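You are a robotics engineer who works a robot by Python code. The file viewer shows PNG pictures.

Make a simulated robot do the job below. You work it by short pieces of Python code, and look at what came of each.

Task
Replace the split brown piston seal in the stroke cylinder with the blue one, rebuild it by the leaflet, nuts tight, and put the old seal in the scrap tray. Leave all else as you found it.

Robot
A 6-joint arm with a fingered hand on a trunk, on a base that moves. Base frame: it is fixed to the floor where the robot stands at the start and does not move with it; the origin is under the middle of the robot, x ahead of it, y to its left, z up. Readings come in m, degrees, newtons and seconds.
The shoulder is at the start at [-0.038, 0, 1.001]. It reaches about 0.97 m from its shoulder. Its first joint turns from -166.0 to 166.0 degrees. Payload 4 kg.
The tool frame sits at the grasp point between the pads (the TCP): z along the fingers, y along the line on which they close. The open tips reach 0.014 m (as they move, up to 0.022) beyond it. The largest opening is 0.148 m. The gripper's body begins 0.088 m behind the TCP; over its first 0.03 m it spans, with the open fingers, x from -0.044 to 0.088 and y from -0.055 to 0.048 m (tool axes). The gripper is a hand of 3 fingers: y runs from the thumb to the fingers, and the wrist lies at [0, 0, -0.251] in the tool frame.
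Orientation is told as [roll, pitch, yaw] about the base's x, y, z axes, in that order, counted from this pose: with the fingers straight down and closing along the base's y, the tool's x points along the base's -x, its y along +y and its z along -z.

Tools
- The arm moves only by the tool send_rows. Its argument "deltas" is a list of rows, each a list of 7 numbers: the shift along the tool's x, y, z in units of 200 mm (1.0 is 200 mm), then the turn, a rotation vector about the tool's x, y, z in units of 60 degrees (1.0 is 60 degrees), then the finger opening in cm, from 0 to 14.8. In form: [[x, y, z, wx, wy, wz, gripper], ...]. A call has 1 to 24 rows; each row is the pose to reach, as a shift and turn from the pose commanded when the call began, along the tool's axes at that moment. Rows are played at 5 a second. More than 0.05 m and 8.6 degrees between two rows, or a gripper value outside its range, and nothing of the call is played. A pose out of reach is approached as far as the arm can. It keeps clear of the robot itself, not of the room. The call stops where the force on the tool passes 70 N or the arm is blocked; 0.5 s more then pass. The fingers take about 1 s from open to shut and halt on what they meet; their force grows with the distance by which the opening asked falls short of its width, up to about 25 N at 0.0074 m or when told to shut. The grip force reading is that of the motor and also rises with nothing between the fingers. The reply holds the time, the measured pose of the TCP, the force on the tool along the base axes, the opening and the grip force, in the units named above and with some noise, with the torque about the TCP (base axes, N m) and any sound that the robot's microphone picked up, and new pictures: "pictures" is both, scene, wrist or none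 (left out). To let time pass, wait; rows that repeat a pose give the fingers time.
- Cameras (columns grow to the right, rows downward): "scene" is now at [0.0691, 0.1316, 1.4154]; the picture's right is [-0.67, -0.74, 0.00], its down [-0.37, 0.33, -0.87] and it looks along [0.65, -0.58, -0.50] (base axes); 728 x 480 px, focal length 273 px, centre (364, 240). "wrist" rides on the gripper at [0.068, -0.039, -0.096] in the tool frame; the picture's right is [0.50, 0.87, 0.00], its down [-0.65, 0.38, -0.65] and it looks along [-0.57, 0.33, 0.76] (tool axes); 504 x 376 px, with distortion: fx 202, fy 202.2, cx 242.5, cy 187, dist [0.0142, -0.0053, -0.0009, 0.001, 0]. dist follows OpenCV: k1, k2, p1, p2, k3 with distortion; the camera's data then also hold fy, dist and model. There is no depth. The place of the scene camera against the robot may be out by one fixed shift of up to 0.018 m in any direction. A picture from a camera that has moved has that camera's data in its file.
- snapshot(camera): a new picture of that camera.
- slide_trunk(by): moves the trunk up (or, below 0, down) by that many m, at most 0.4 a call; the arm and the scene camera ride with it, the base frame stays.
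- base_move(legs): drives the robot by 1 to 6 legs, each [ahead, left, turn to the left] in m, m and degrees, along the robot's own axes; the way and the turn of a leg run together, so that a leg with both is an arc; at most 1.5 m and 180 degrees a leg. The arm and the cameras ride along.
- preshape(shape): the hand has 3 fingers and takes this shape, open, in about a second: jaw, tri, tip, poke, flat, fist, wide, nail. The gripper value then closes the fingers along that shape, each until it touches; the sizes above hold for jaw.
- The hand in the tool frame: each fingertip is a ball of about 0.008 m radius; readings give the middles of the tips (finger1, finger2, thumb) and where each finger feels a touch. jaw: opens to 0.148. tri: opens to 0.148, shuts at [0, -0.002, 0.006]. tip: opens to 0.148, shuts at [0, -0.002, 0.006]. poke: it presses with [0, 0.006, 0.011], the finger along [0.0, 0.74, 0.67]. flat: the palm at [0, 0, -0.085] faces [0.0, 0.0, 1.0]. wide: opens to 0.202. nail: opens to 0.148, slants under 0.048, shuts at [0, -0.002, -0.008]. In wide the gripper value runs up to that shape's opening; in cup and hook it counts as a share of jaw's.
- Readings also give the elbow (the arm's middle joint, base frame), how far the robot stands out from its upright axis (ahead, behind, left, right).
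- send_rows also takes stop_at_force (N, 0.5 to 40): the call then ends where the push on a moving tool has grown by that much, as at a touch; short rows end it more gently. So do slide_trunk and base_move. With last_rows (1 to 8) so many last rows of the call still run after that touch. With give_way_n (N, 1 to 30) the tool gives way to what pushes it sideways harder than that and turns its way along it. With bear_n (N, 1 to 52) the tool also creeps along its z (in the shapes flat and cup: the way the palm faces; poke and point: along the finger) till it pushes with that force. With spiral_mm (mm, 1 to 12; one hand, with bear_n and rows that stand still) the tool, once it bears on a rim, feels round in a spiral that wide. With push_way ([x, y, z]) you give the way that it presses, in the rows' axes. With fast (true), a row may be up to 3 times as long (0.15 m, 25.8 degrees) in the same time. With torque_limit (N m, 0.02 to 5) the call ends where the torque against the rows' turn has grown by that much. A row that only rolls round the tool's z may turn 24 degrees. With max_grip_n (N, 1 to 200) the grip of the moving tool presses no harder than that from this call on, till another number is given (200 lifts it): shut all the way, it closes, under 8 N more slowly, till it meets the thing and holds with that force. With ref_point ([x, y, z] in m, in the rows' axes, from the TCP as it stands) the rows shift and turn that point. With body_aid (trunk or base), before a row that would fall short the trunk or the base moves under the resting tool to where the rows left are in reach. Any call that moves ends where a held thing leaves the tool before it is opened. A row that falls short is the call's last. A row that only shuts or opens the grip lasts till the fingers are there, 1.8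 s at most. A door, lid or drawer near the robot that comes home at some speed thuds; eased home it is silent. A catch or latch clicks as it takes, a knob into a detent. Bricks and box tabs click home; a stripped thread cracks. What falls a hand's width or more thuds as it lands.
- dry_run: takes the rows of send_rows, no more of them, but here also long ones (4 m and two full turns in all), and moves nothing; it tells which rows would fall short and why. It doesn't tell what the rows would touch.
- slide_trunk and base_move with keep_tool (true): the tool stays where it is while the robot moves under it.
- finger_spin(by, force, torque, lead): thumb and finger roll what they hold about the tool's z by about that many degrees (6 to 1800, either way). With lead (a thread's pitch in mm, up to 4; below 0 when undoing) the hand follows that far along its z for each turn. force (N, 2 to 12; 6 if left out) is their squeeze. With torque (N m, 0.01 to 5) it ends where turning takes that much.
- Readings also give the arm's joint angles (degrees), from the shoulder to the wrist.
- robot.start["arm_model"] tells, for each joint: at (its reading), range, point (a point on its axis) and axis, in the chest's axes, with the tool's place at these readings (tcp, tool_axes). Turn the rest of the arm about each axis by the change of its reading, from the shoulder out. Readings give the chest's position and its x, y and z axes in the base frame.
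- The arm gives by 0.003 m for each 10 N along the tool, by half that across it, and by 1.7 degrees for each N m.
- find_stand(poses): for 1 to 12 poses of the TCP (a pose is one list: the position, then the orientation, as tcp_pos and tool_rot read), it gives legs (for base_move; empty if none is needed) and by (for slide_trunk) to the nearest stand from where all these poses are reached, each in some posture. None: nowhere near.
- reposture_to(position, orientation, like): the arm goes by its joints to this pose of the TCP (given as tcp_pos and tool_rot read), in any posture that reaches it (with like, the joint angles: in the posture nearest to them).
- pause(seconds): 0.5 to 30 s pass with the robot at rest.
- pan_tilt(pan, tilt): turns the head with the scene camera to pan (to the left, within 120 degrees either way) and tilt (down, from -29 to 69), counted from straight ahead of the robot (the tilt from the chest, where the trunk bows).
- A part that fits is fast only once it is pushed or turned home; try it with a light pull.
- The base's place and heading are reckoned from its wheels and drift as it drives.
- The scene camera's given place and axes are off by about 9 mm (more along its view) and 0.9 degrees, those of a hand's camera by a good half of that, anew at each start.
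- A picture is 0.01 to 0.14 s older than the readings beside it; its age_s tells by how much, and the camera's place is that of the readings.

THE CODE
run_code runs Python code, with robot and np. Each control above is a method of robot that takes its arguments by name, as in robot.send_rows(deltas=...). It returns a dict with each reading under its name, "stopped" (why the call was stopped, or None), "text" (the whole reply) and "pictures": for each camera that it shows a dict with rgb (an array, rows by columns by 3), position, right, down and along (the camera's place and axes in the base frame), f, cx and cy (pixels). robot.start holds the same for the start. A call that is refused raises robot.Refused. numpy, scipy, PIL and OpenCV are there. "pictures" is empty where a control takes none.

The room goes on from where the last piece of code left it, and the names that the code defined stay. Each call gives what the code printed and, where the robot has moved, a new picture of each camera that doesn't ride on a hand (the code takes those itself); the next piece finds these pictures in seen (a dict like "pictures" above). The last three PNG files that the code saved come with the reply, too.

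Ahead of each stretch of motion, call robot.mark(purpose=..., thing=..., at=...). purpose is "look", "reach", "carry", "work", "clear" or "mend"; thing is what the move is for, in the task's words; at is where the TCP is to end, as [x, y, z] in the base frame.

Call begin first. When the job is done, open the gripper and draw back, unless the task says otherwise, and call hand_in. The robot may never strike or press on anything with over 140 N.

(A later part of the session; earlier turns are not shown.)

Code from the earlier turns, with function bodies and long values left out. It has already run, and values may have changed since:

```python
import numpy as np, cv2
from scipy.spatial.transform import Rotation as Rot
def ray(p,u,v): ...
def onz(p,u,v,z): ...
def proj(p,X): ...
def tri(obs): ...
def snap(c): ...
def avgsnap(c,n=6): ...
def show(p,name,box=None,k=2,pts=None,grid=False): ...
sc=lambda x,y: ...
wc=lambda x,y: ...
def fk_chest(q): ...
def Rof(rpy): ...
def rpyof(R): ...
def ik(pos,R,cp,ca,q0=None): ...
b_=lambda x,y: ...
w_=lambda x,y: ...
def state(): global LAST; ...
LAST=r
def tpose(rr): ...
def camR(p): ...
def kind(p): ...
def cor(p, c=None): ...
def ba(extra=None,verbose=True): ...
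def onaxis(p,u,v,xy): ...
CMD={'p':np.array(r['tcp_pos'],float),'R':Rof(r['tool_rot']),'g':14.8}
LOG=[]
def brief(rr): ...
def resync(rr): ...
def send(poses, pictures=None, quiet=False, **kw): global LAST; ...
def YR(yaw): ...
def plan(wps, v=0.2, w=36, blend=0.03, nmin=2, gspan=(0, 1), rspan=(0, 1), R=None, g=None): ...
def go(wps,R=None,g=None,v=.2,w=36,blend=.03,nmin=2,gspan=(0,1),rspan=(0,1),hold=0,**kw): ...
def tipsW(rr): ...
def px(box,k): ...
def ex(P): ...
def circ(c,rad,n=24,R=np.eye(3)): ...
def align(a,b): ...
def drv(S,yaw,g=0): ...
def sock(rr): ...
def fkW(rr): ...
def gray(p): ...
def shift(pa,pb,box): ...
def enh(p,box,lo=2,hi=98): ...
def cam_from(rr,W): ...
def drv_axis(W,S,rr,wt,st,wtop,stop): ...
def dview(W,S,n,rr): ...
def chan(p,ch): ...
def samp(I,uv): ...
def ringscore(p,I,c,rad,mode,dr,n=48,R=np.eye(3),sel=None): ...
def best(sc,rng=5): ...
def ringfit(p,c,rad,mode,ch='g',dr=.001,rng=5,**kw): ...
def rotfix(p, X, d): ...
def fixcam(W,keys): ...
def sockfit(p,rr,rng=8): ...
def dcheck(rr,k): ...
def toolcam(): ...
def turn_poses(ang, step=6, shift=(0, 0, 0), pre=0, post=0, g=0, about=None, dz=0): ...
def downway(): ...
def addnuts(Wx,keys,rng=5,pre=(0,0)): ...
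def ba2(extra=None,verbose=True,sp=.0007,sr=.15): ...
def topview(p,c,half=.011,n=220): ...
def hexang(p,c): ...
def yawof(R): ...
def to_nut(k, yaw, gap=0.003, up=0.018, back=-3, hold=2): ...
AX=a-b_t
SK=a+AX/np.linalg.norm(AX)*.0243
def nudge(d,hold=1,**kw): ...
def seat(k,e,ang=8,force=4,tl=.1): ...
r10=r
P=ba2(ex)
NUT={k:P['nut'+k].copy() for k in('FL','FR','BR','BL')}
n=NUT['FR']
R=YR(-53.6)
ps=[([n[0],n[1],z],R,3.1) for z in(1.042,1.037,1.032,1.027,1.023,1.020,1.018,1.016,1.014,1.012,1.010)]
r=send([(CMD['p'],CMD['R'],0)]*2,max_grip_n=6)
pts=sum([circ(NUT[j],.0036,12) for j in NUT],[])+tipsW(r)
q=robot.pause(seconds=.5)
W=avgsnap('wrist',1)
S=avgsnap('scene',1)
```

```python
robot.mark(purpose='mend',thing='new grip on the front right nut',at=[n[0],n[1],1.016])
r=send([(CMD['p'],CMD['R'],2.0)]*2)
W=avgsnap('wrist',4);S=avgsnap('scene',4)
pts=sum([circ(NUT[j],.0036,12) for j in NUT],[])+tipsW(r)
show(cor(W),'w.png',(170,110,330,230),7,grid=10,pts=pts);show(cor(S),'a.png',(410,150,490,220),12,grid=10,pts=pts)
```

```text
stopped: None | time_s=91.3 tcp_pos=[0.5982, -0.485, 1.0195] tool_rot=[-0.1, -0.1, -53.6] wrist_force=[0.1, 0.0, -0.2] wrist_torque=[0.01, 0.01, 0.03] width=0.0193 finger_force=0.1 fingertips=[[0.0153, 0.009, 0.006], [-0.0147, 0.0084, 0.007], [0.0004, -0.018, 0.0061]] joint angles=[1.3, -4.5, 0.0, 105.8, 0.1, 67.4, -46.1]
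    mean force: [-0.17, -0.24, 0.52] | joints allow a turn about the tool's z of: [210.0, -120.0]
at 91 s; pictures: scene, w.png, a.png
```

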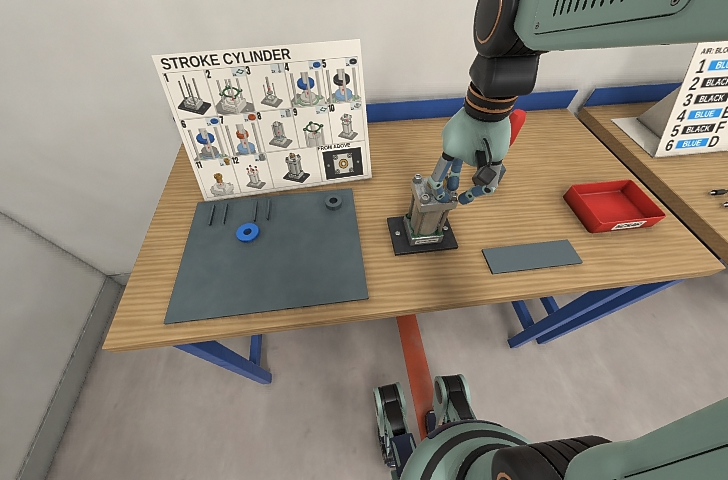

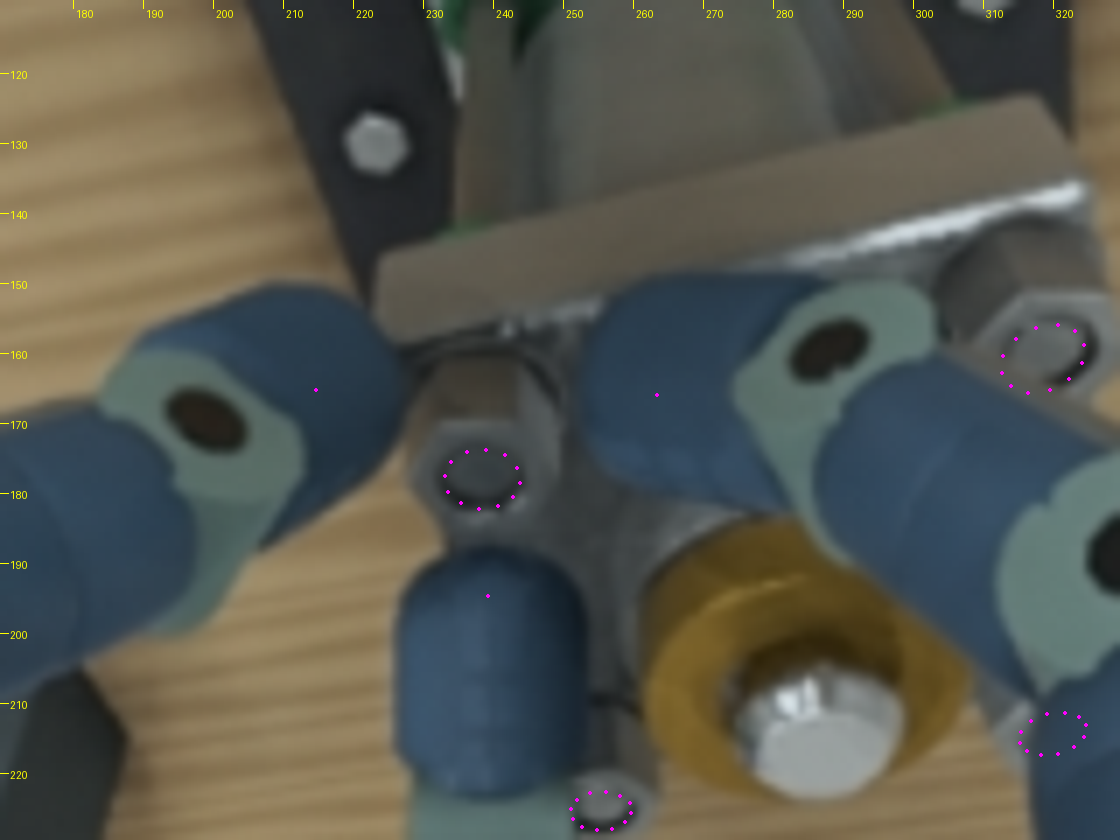

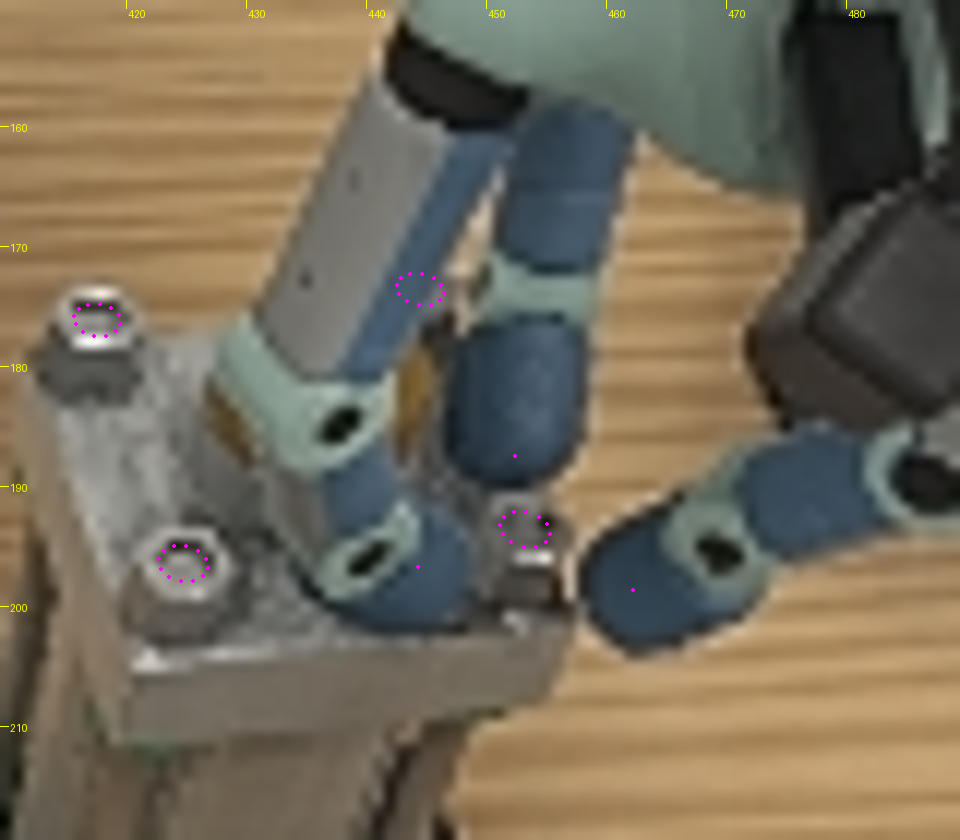

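```python
resync(r)
robot.mark(purpose='work',thing='unscrew the front right nut',at=[n[0],n[1],1.026])
r=send([(np.array([n[0],n[1],1.0162]),CMD['R'],2.0)]*3)
r=robot.finger_spin(by=-330,force=4,lead=-1.0);print(r['text'])
def look(rr,box=(170,110,330,230),c=None):
    global W,S
    W=avgsnap('wrist',4);S=avgsnap('scene',4)
    pts=sum([circ(NUT[j],.0036,12) for j in NUT],[])+tipsW(rr)
    u,v=proj(cor(S),np.array(rr['tcp_pos']) if c is None else c)[0]
    show(cor(W),'w.png',box,7,grid=10,pts=pts);show(cor(S),'a.png',(u-40,v-35,u+40,v+35),11,grid=10,pts=pts)
look(r)
```

```text
stopped: None | time_s=92.2 tcp_pos=[0.601, -0.4863, 1.0152] tool_rot=[0.0, -0.3, -53.8] wrist_force=[1.2, 1.0, 12.6] wrist_torque=[0.07, -0.15, 0.0] width=0.0196 finger_force=0.1 fingertips=[[0.0155, 0.0076, 0.0047], [-0.0148, 0.008, 0.0053], [0.0004, -0.018, 0.0061]] joint angles=[1.5, -4.2, 0.0, 106.3, 0.3, 66.3, -46.2]
    mean force: [1.1, 0.74, 9.38] | joints allow a turn about the tool's z of: [210.0, -120.0]
time_s: 126.0
tcp_pos: [0.5949, -0.4851, 1.0318]
tool_rot: [0.6, -0.5, 24.1]
wrist_force: [-2.0, 0.2, -0.4]
mean force: [-1.33, 0.24, -0.31]
wrist_torque: [-0.03, 0.04, 0.02]
width: 0.0077
finger_force: 3.8
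shape: tip
fingertips: [[0.0041, 0.0048, 0.0062], [-0.0168, 0.0122, 0.0039], [-0.0008, -0.0062, 0.0051]]
touch: [-, [-0.0243, 0.0106, 0.008], -]
joint angles: [2.0, -5.4, 0.0, 104.9, 1.1, 69.3, -124.8]
elbow: [0.2641, -0.4282, 1.3682]
trunk travel left (down, up): [-0.15, 0.167]
robot x, y, heading: [0.2246, -0.4209, -8.2]
stands out: [0.424, 0.316, 0.344, 0.26]
chest position: [0.16, -0.412, 1.0056]
chest axes: [[0.9702, -0.1423, -0.1959], [0.1451, 0.9894, 0.0], [0.1938, -0.0284, 0.9806]]
head pan, tilt: [-8.1, 55.0]
fingers rolled: -99.0
strokes: 3
stopped: the grip shut on nothing
at 128 s; pictures: scene, w.png, a.png
```

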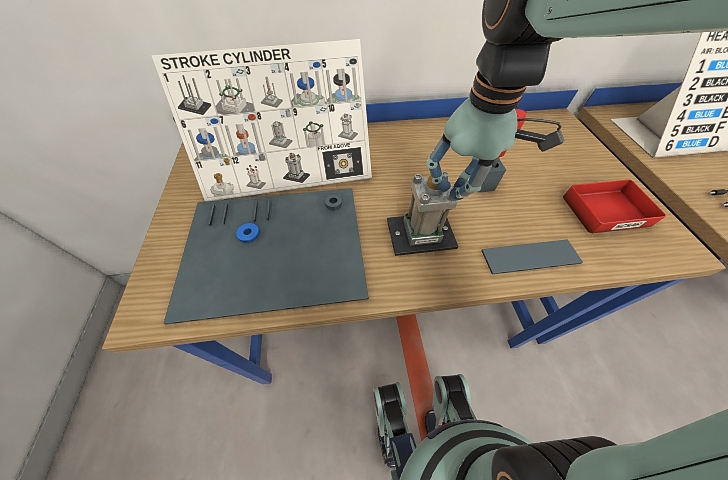

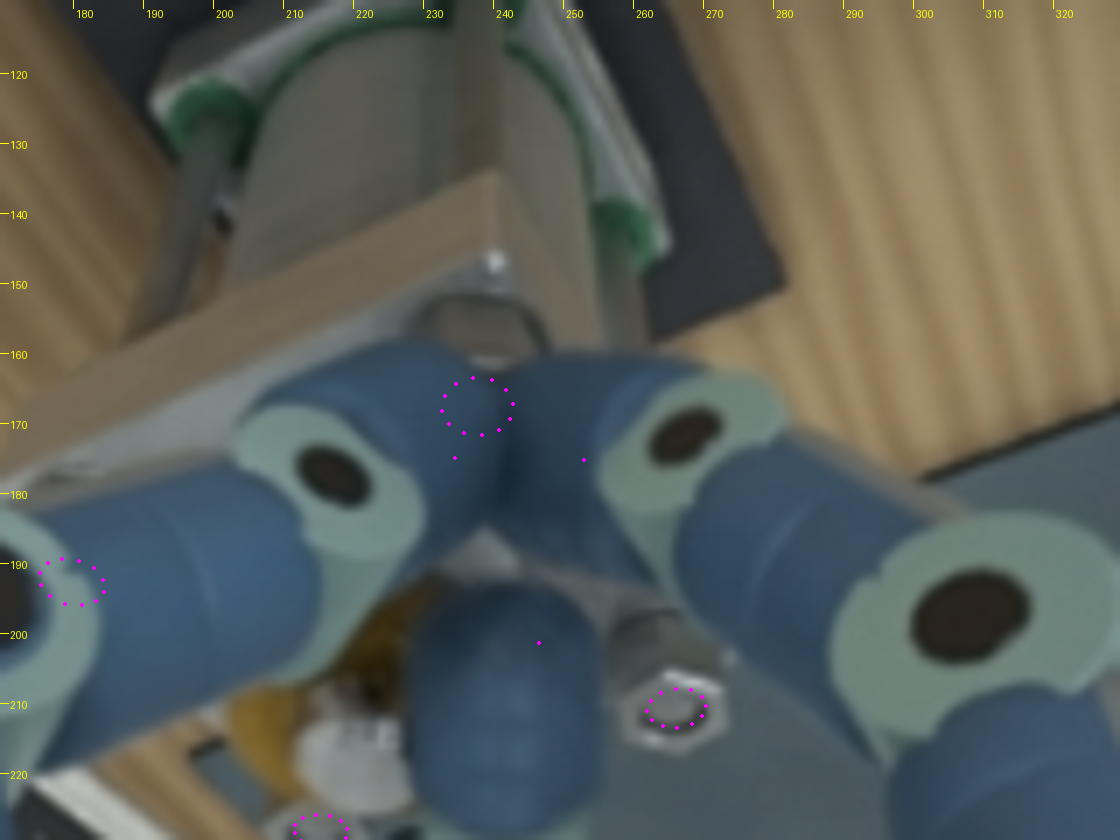

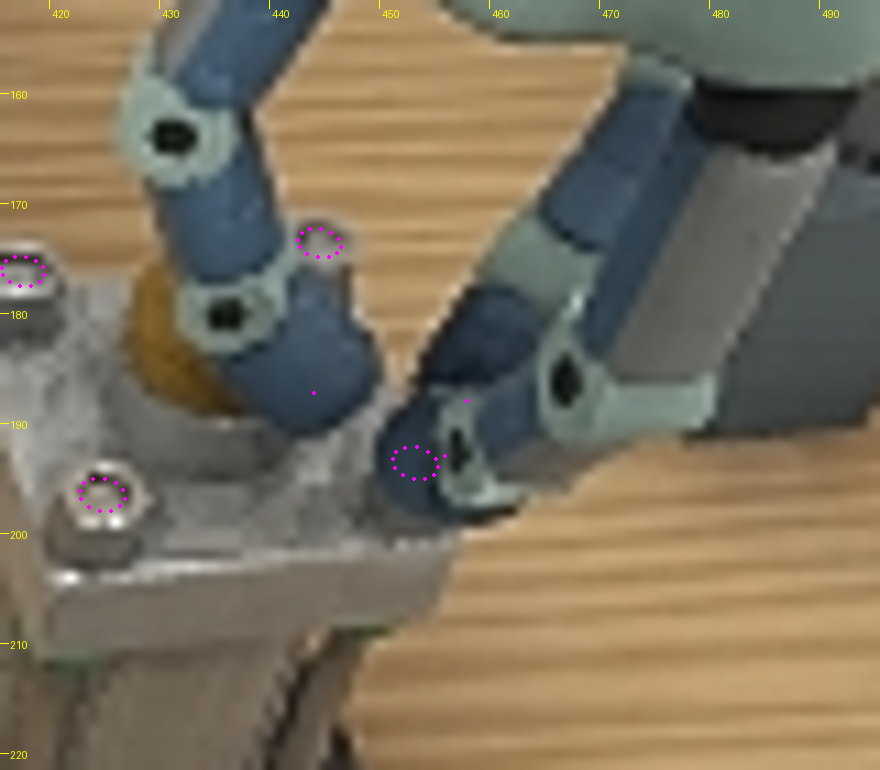

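```python
resync(r);CMD['g']=0.8
robot.mark(purpose='mend',thing='new grip on the front right nut',at=[n[0],n[1],1.024])
r=go([[n[0]-.003,n[1]-.002,1.034],[n[0],n[1],1.026]],R=-53.6,g=2.4,w=40,gspan=(.6,1),hold=2)
look(r)
```

```text
stopped: None | time_s=131.1 tcp_pos=[0.5999, -0.4871, 1.0259] tool_rot=[-0.1, 0.4, -53.4] wrist_force=[1.1, 0.6, 0.4] wrist_torque=[-0.01, -0.01, 0.0] width=0.0223 finger_force=0.0 fingertips=[[0.0173, 0.0102, 0.0061], [-0.0171, 0.0102, 0.0056], [0.0002, -0.0201, 0.0056]] joint angles=[1.7, -4.4, 0.0, 104.5, 0.5, 68.9, -46.8]
    mean force: [-0.05, 0.48, -0.44] | joints allow a turn about the tool's z of: [210.0, -120.0]
at 131 s; pictures: scene, w.png, a.png
```

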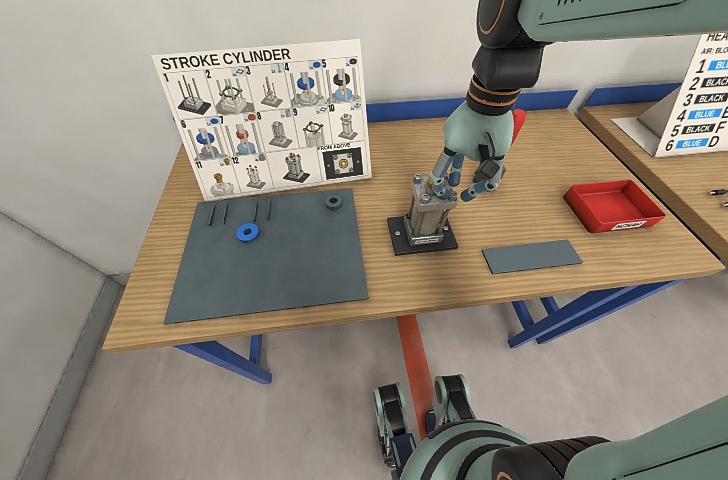

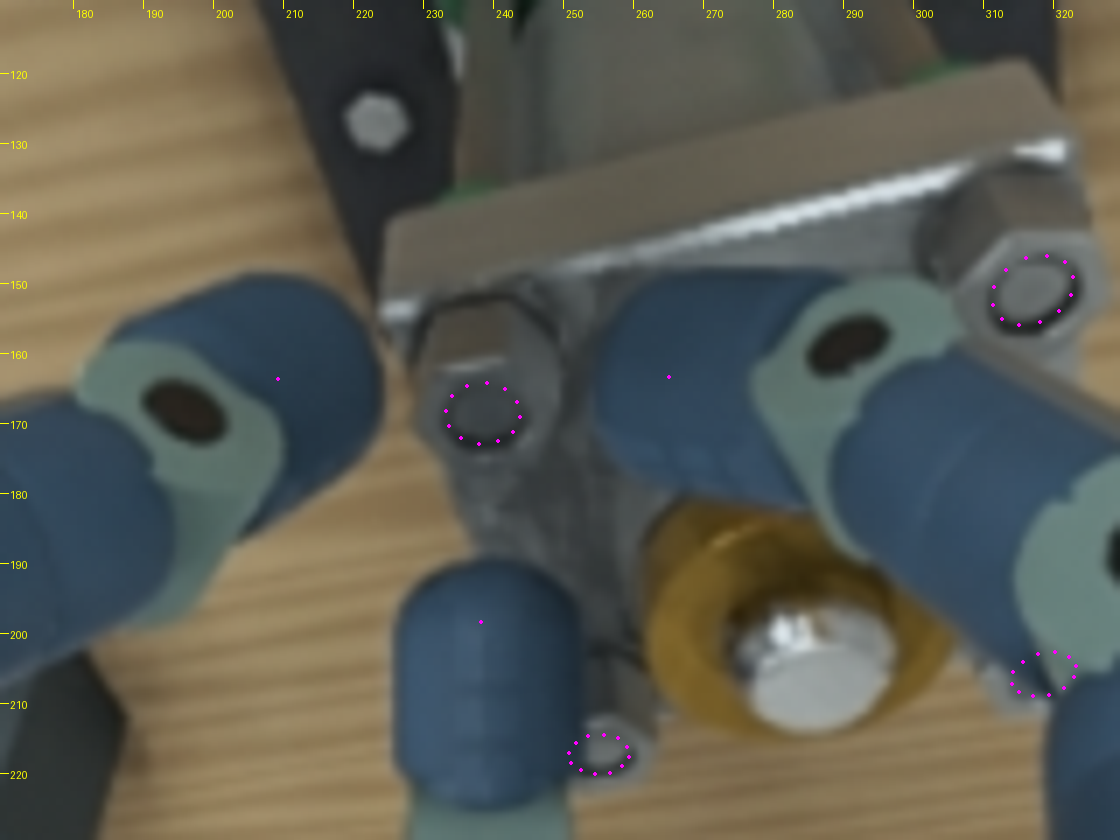

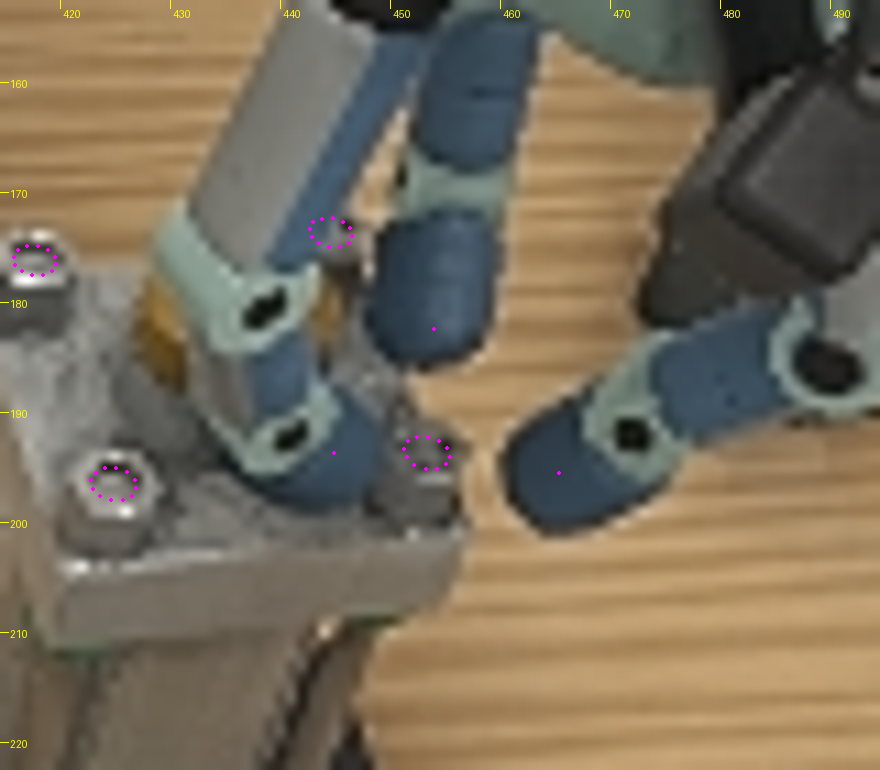

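```python
r=send([(np.array([n[0],n[1],z]),CMD['R'],2.4) for z in(1.021,1.0175,1.017,1.017)])
r=send([(CMD['p'],CMD['R'],1.5)]*2,max_grip_n=5)
look(r)
```

```text
stopped: None | time_s=132.0 tcp_pos=[0.5989, -0.4855, 1.0179] tool_rot=[-0.1, 0.4, -53.4] wrist_force=[0.2, -0.1, 0.1] wrist_torque=[0.02, 0.01, 0.0] width=0.0223 finger_force=0.1 fingertips=[[0.0173, 0.0102, 0.0061], [-0.0171, 0.0102, 0.0056], [0.0002, -0.0201, 0.0056]] joint angles=[1.7, -4.2, 0.0, 105.7, 0.5, 67.4, -46.8]
    joints allow a turn about the tool's z of: [210.0, -120.0]
stopped: None | time_s=133.5 tcp_pos=[0.599, -0.4855, 1.018] tool_rot=[-0.2, 0.3, -53.2] wrist_force=[-0.1, -0.5, 0.2] wrist_torque=[0.01, -0.01, 0.0] width=0.0175 finger_force=3.1 fingertips=[[0.0127, 0.007, 0.0038], [-0.0102, 0.0059, 0.0047], [-0.0003, -0.0138, 0.0054]] joint angles=[1.6, -4.2, 0.0, 105.7, 0.5, 67.4, -46.8]
    mean force: [-0.22, 0.0, -0.05] | touch: [[0.0061, 0.0053, 0.005], [-0.0045, 0.0006, 0.0051], [0.001, -0.0085, 0.0049]] | joints allow a turn about the tool's z of: [210.0, -120.0]
at 134 s; pictures: scene, w.png, a.png
```

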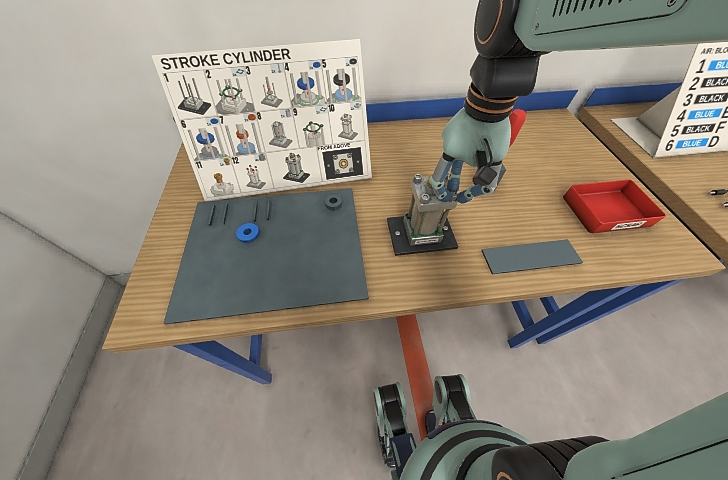

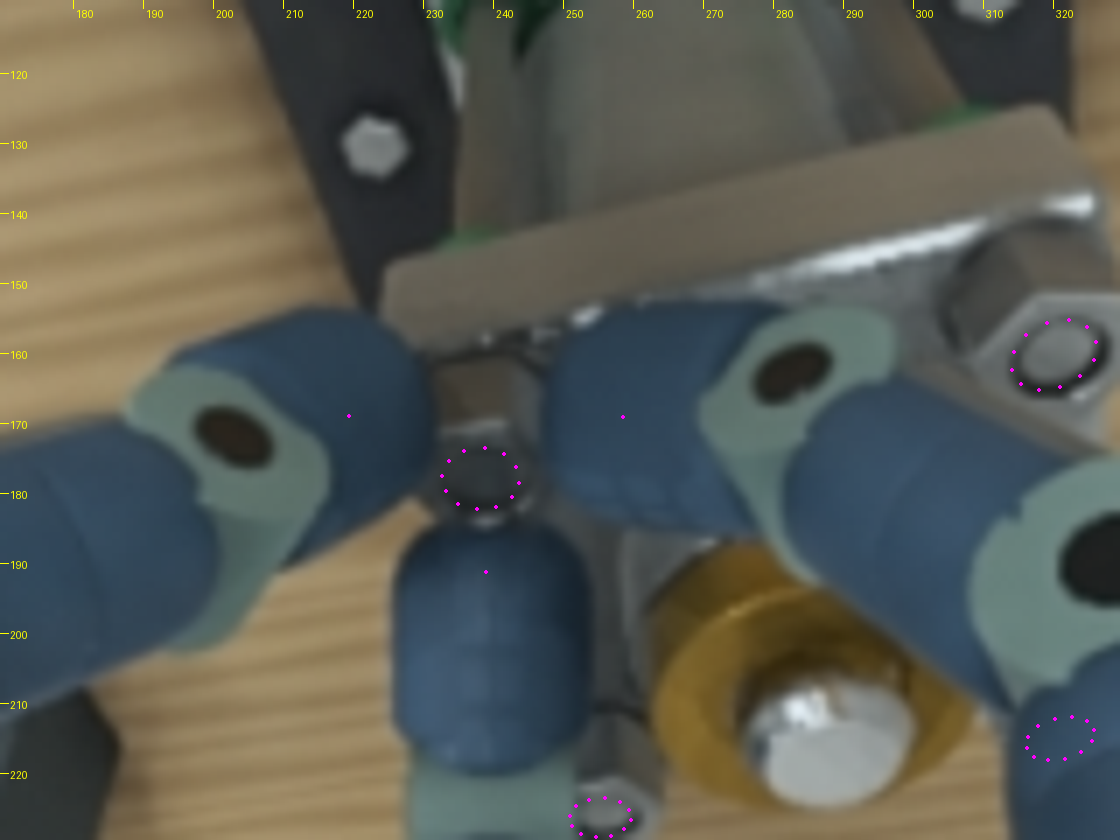

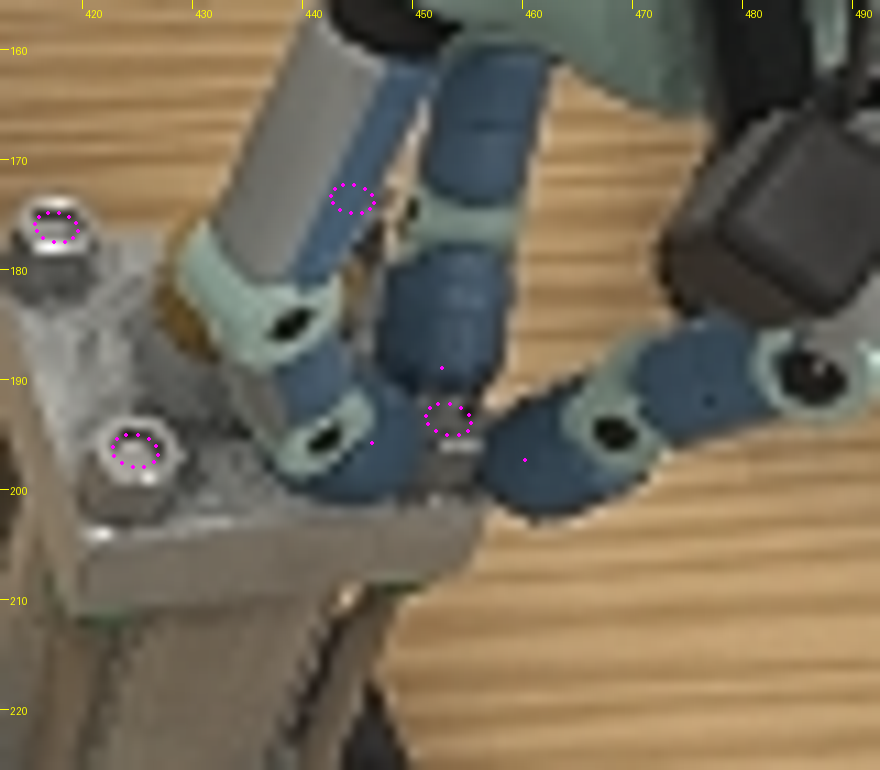

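```python
HOLE=P['blockhole'].copy()
robot.mark(purpose='reach',thing='nut driver',at=[HOLE[0],HOLE[1],1.02])
r=send([(CMD['p'],CMD['R'],2.4)],quiet=True);p0=CMD['p'].copy()
r=go([p0+[0,0,.06],[HOLE[0]-.01,HOLE[1]+.02,1.11],[HOLE[0],HOLE[1],1.085]],R=-53.6,g=6.0,v=.2,blend=[.03,.04],gspan=(.15,.8),hold=2)
W=avgsnap('wrist',6);S=avgsnap('scene',6)
pts=circ(HOLE,.0108)+circ([HOLE[0],HOLE[1],1.0593],.0112)
show(cor(W),'w.png',(190,80,290,200),9,grid=10,pts=pts);show(cor(S),'a.png',(470,90,550,195),9,grid=10,pts=pts)
print(ringfit(cor(W),[HOLE[0],HOLE[1],1.0593],.0112,'in','r',sel=lambda m:m[:,1]>m[:,1].mean()+2,rng=10))
```

```text
stopped: None | time_s=137.0 tcp_pos=[0.7258, -0.6816, 1.085] tool_rot=[0.0, 0.4, -53.3] wrist_force=[0.1, 0.7, 0.2] wrist_torque=[-0.01, 0.02, -0.06] width=0.0607 finger_force=0.1 fingertips=[[0.0334, 0.0188, 0.0061], [-0.0331, 0.0183, 0.0064], [0.0001, -0.0367, 0.0065]] joint angles=[20.5, 26.8, 0.0, 48.6, 4.0, 94.3, -64.9]
    mean force: [0.18, 0.14, 0.06] | joints allow a turn about the tool's z of: [230.0, -100.0]
(array([239.3138, 164.463 ]), array([-0.0761,  4.0935]), np.float64(5.5689676597338815))
at 137 s; pictures: scene, w.png, a.png
```

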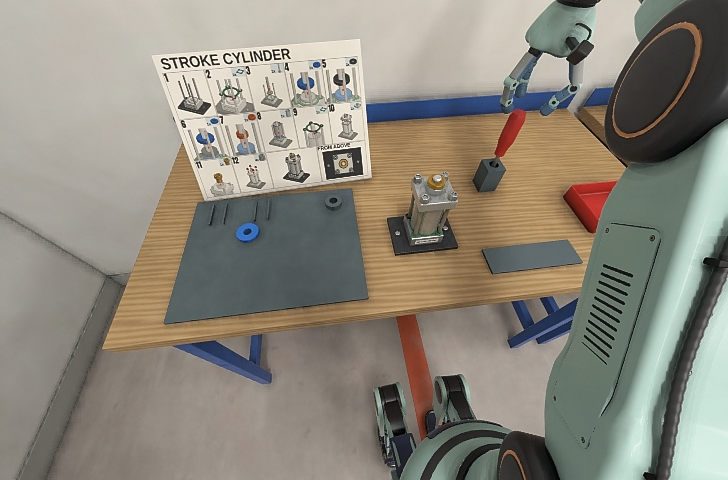

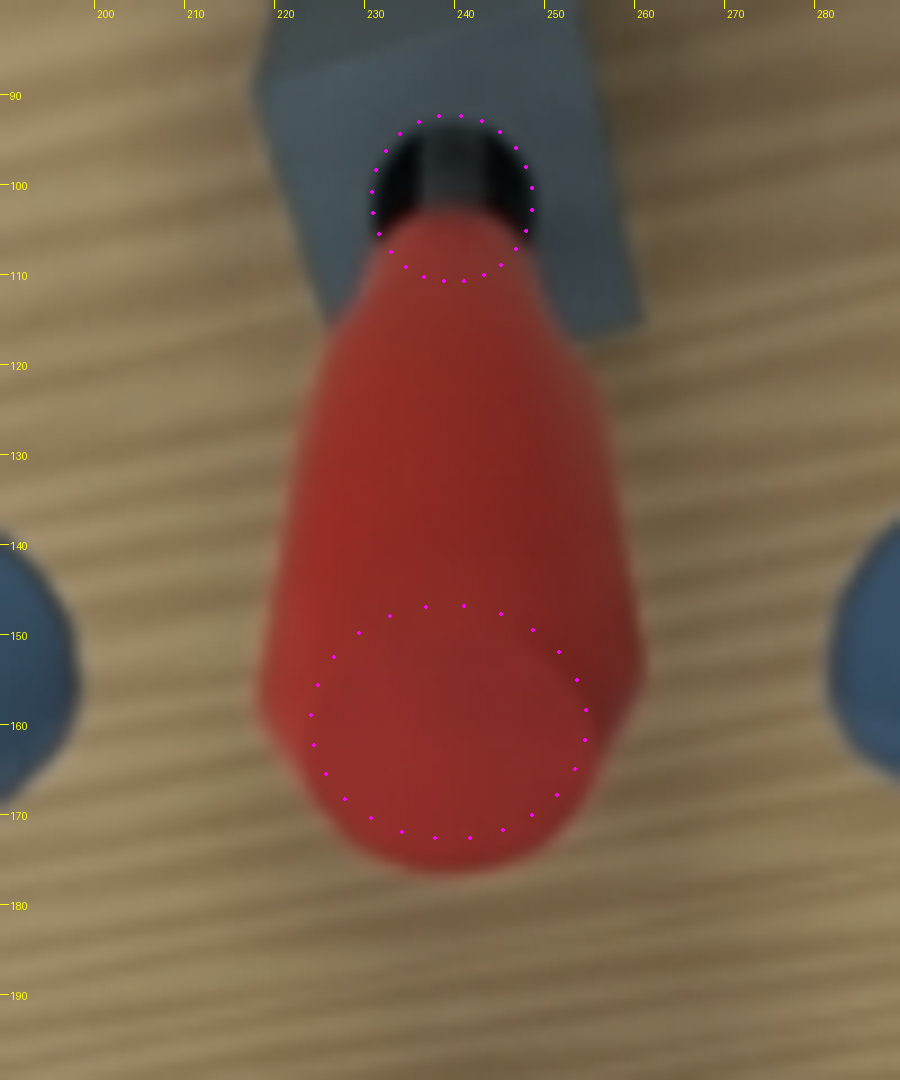

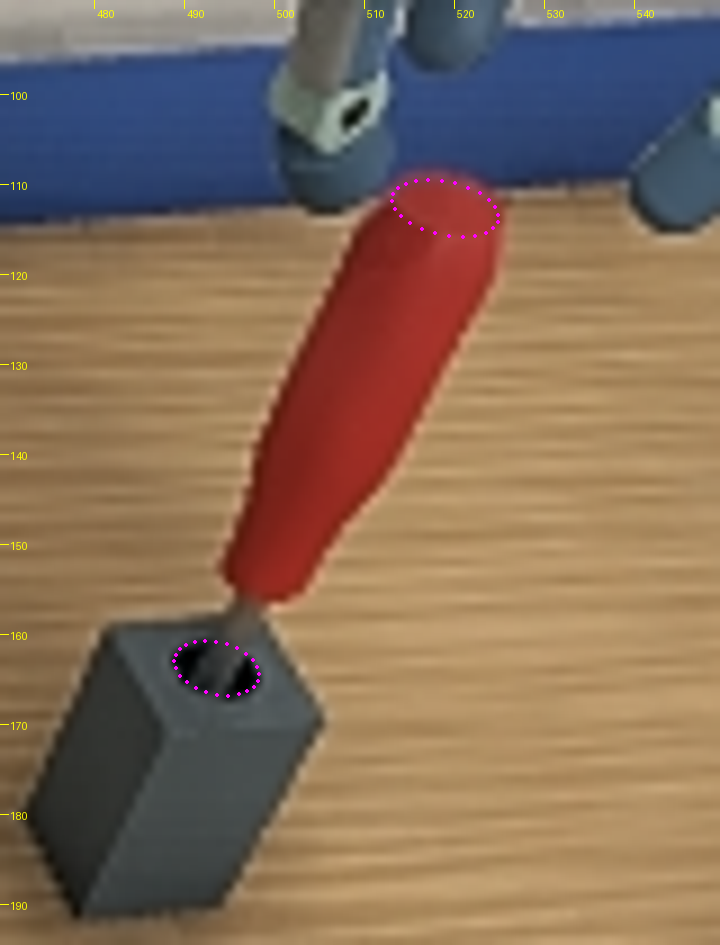

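```python
def settle_sync():
    # the last reading was taken at rest: count the next move from it
    resync(LAST)
settle_sync()
r=go([[0.7278,-0.681,1.020]],R=-53.6,v=.1,hold=1)
r=send([(CMD['p'],CMD['R'],0)]*2,max_grip_n=12)
n=NUT['FR']
robot.mark(purpose='carry',thing='nut driver to the front right nut',at=[n[0],n[1],1.17])
p=CMD['p']
r=go([[p[0],p[1],1.15],[0.64,-0.56,1.19],[n[0],n[1],1.178]],R=-100,v=.18,blend=[.04,.04],rspan=(.35,1),hold=2)
W=avgsnap('wrist',8);S=avgsnap('scene',8)
show(W,'w.png',(200,70,290,260),6,grid=10);show(S,'a.png',(435,60,525,210),7,grid=10)
```

```text
stopped: None | time_s=138.4 tcp_pos=[0.7296, -0.6794, 1.0202] tool_rot=[-0.3, -0.4, -53.9] wrist_force=[-0.2, -0.1, 0.0] wrist_torque=[0.01, -0.01, -0.02] width=0.0607 finger_force=0.1 fingertips=[[0.0334, 0.0188, 0.0061], [-0.0331, 0.0183, 0.0064], [0.0001, -0.0367, 0.0065]] joint angles=[19.6, 25.7, 0.0, 61.3, 3.5, 82.2, -64.2]
    joints allow a turn about the tool's z of: [230.0, -100.0]
stopped: None | time_s=140.5 tcp_pos=[0.7296, -0.6793, 1.0201] tool_rot=[-0.3, -0.4, -53.9] wrist_force=[-0.2, 0.7, -0.1] wrist_torque=[0.02, -0.01, -0.01] width=0.0277 finger_force=11.8 fingertips=[[0.0166, 0.0094, 0.005], [-0.0183, 0.0103, 0.0047], [-0.0004, -0.0196, 0.0053]] joint angles=[19.6, 25.7, 0.0, 61.3, 3.5, 82.1, -64.1]
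    mean force: [0.03, 0.12, 0.15] | touch: [[0.0112, 0.0075, 0.0053], [-0.0126, 0.0072, 0.0046], [0.0003, -0.0151, 0.0048]] | joints allow a turn about the tool's z of: [230.0, -100.0]
stopped: None | time_s=143.9 tcp_pos=[0.6016, -0.4832, 1.1771] tool_rot=[0.3, -0.3, -100.1] wrist_force=[-0.4, -0.7, -1.9] wrist_torque=[-0.01, -0.02, -0.03] width=0.0277 finger_force=11.6 fingertips=[[0.0166, 0.0094, 0.005], [-0.0169, 0.0101, 0.0045], [-0.0004, -0.0196, 0.0053]] joint angles=[0.9, -5.7, 0.0, 81.0, -0.2, 93.1, 0.9]
    mean force: [-0.3, -0.33, -0.93] | touch: [[0.0134, 0.0078, 0.0048], [-0.0132, 0.0071, 0.0046], [0.0002, -0.0149, 0.0054]] | joints allow a turn about the tool's z of: [170.0, -170.0]
at 144 s; pictures: scene, w.png, a.png
```

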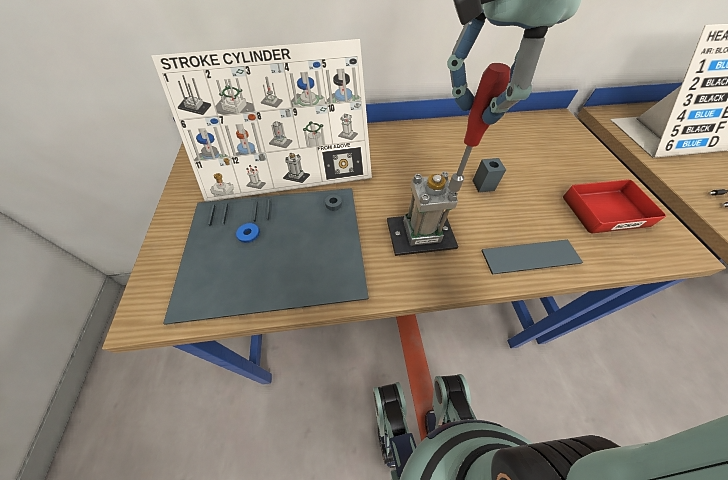

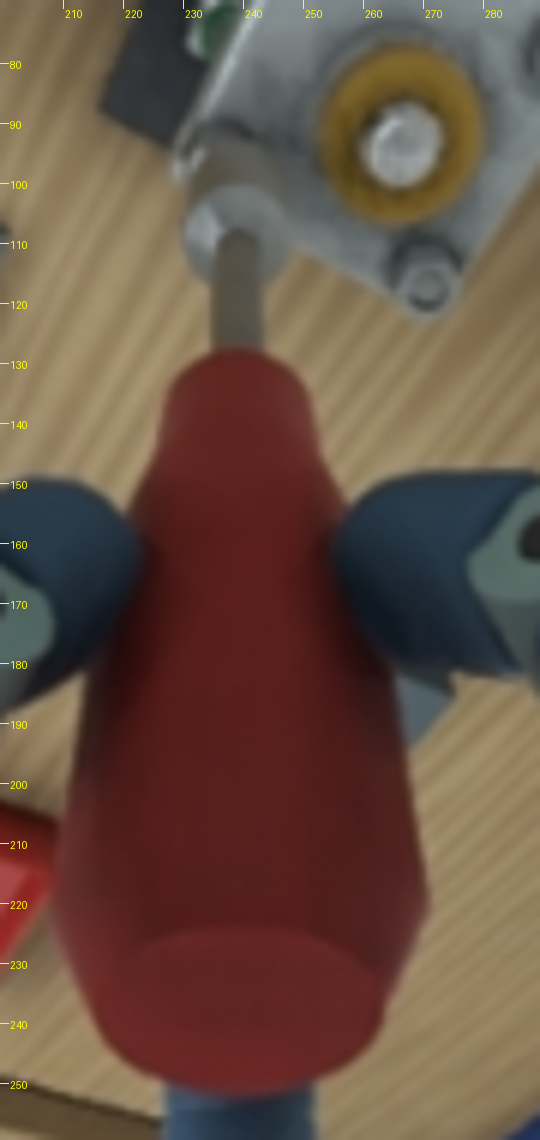

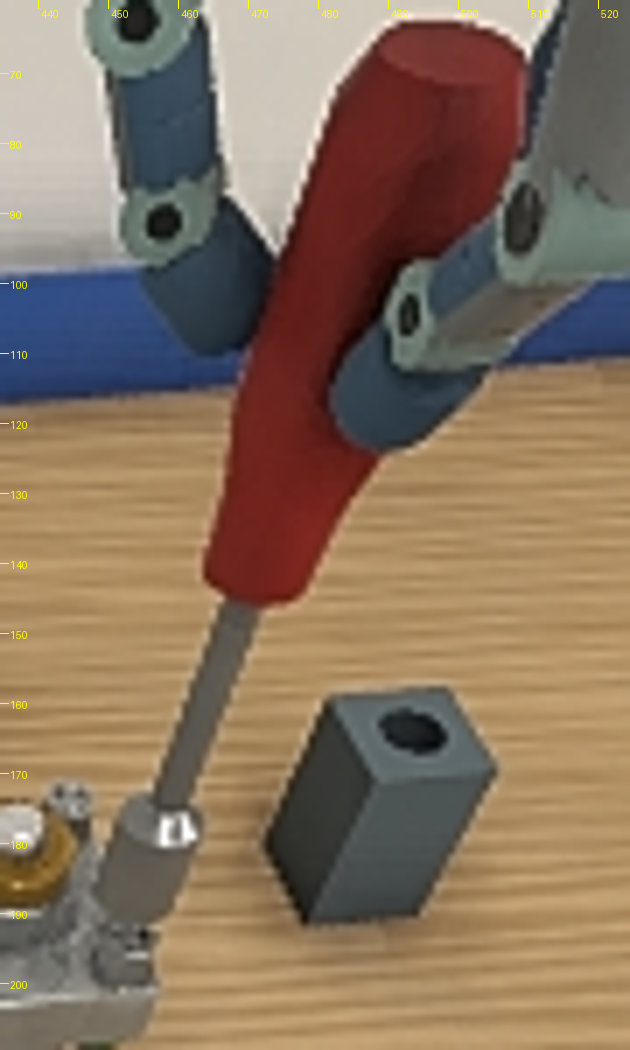

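```python
def send(poses,pictures=None,quiet=False,**kw):
    global LAST
    p0,Rc=CMD['p'],CMD['R'];rows=[]
    for p,R,g in poses:
        rows.append([float(x) for x in (*(Rc.T@(np.array(p)-p0)/.2),*(np.degrees(Rot.from_matrix(Rc.T@R).as_rotvec())/60),g)])
    # keep the rotation vectors continuous past 180 degrees
    prev=np.zeros(3)
    for rw in rows:
        v=np.array(rw[3:6]);a=np.linalg.norm(v)
        if a>1e-6:
            alt=v*(1-6/a)
            if np.linalg.norm(alt-prev)<np.linalg.norm(v-prev): v=alt
        rw[3:6]=[float(x) for x in v];prev=v
    if pictures: kw['pictures']=pictures
    rr=robot.send_rows(deltas=rows,**kw);LAST=rr;LOG.append(rr['text'])
    CMD['g']=poses[-1][2];t,Rm=tpose(rr);st=rr['stopped']
    if st and "on the row's line" in st:
        pts=[p0]+[np.array(p[0],float) for p in poses];bestd=None
        for i in range(len(poses)):
            d=pts[i+1]-pts[i];L=d@d;s=np.clip((t-pts[i])@d/L,0,1) if L>1e-12 else 0;x=pts[i]+s*d;e=np.linalg.norm(x-t)
            if bestd is None or e<=bestd[0]: bestd=(e,x,poses[i][1],poses[i][2])
        CMD['p'],CMD['R']=bestd[1],bestd[2]
    elif st or 'give_way_n' in kw or 'spiral_mm' in kw: resync(rr)
    else:
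        CMD['p'],CMD['R']=np.array(poses[-1][0],float),poses[-1][1]
        if 'bear_n' in kw: CMD['p'][2]=t[2]-.0003*max(0,rr['wrist_force'][2])
    if not quiet: brief(rr)
    return rr
CMD['p']=CMD['p']+[.0018,.0018,-.0003]
def setdrv(a_px,b_px,za=.1283,zb=-.0393):
    global AX,SK
    a=onz(toolcam(),*a_px,za);b=onz(toolcam(),*b_px,zb);AX=a-b;SK=a+AX/np.linalg.norm(AX)*.0243;print('socket',SK,'top',b)
setdrv((238.7,108.5),(239.3,239))
for k in('FL','BL','BR'):
    p=cor(W);uv,d,sc_=ringfit(p,NUT[k],.0036,'dark',dr=.0013,rng=3);print(k,d,hexang(rotfix(p,NUT[k],d),NUT[k]))
for k in NUT: NUT[k][2]=1.0135
robot.mark(purpose='work',thing='unscrew the front right nut with the driver',at=[n[0],n[1],1.157])
p,R,_=drv(NUT['FR']+[0,0,.0035],-102)
r=go([p],R=R,v=.05,nmin=3,hold=2);print(sock(r)-n);e=dcheck(r,'FR')
```

```text
socket [ 0.0015 -0.0021  0.1526] top [-0.0016  0.0013 -0.0393]
FL [-1.3046 -0.046 ] (np.float64(3.0), np.float64(1.9))
BL [-0.9633 -0.2102] (np.float64(11.1), np.float64(1.1))
BR [-1.0361 -0.2604] (np.float64(27.0), np.float64(0.5))
stopped: None | time_s=144.9 tcp_pos=[0.5984, -0.4841, 1.1695] tool_rot=[1.2, -1.3, -102.1] wrist_force=[0.3, 0.3, -1.4] wrist_torque=[-0.04, 0.0, 0.04] width=0.0277 finger_force=12.2 fingertips=[[0.0166, 0.0094, 0.005], [-0.0169, 0.0101, 0.0045], [-0.0004, -0.0196, 0.0053]] joint angles=[0.4, -7.0, 0.0, 84.0, -1.3, 90.6, 3.3]
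    mean force: [0.03, -0.15, -1.0] | touch: [[0.0132, 0.008, 0.0051], [-0.0131, 0.0065, 0.0045], [0.0, -0.0155, 0.0047]] | joints allow a turn about the tool's z of: [160.0, -170.0]
[ 0.     -0.0003  0.0034]
cam shift ['FL', 'BR', 'BL'] [[-1.0, -1.1], [-0.9, -1.1], [-0.8, -1.0]]
socket top px [239.605  108.7106] [1.4633 0.9293] 2.7
socket bottom - nut [ 0.0018 -0.0008  0.0034]
at 145 s; pictures: scene, w.png, a.png
```

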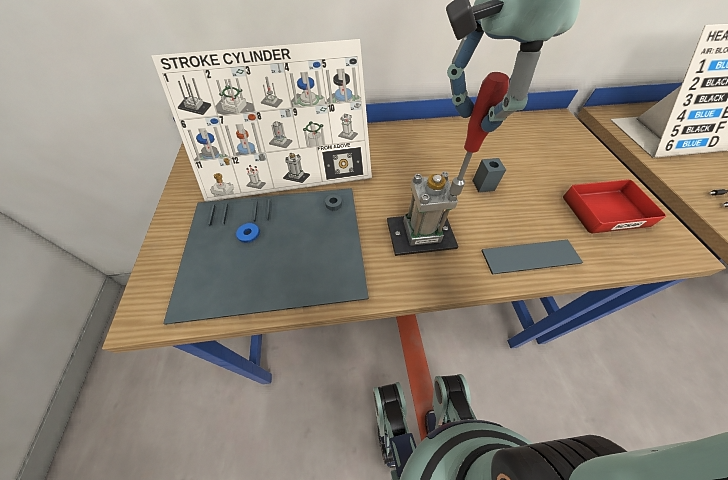

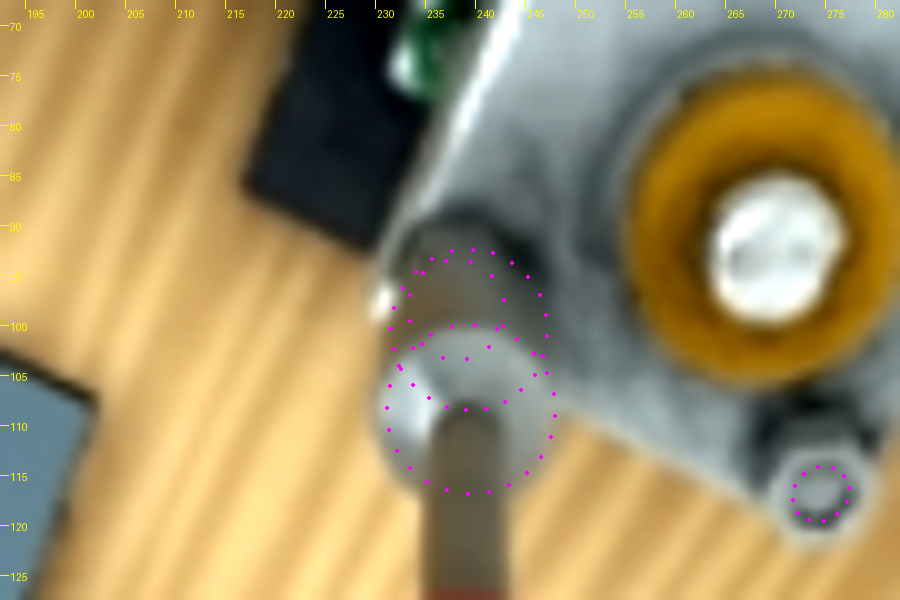

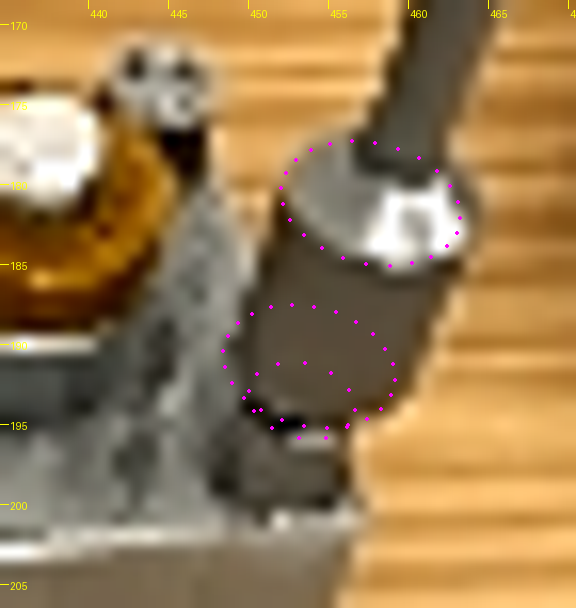

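```python
def sockfit(p,rr,rng=8):
    t,R=tpose(rr);ax=AX/np.linalg.norm(AX);c=t+R@(SK-ax*.0243)
    uv,d,s=ringfit(p,c,.0095,'in','g',dr=.001,rng=rng,sel=lambda m:(m[:,1]<m[:,1].mean()+2))
    c2=t+R@(SK-ax*.0305);p2=rotfix(p,c,d)
    uv2,d2,s2=ringfit(p2,c2,.0039,'out','g',dr=.0008,rng=2,sel=lambda m:(m[:,1]<m[:,1].mean()+1))
    out=uv+[d2[0]*.8,0];print('socket top px',out.round(2),'ring',uv.round(2),'shaft',d2.round(2),round(s,1),round(s2,1))
    return out
e=np.array([.0012,-.0009,0])
r=nudge([-e[0],-e[1],-.0005],quiet=True)
r=send(turn_poses(6,step=1,pre=3,post=2),bear_n=2.5,push_way=downway());print(sock(r)-n)
e=dcheck(r,'FR')
```

```text
stopped: None | time_s=147.8 tcp_pos=[0.5976, -0.4838, 1.1641] tool_rot=[1.4, -1.3, -96.3] wrist_force=[-1.0, 0.0, 3.0] wrist_torque=[-0.01, 0.0, 0.01] width=0.0278 finger_force=11.6 fingertips=[[0.0166, 0.0094, 0.005], [-0.0169, 0.0101, 0.0045], [-0.0004, -0.0196, 0.0053]] joint angles=[0.3, -7.4, 0.0, 85.2, -1.1, 89.5, -2.4]
    mean force: [0.54, 0.07, 0.82] | touch: [[0.0121, 0.0074, 0.0054], [-0.013, 0.0069, 0.0047], [0.0004, -0.0153, 0.0057]] | joints allow a turn about the tool's z of: [170.0, -170.0]
[-0.0001  0.     -0.002 ]
cam shift ['FL', 'BR', 'BL'] [[-0.1, -0.7], [0.1, -0.6], [0.0, -0.7]]
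socket top px [239.53 108.05] ring [239.81 108.05] shaft [-0.35  0.14] 3.8 4.4
socket bottom - nut [ 0.002   0.0005 -0.002 ]
at 148 s; pictures: scene, w.png, a.png
```

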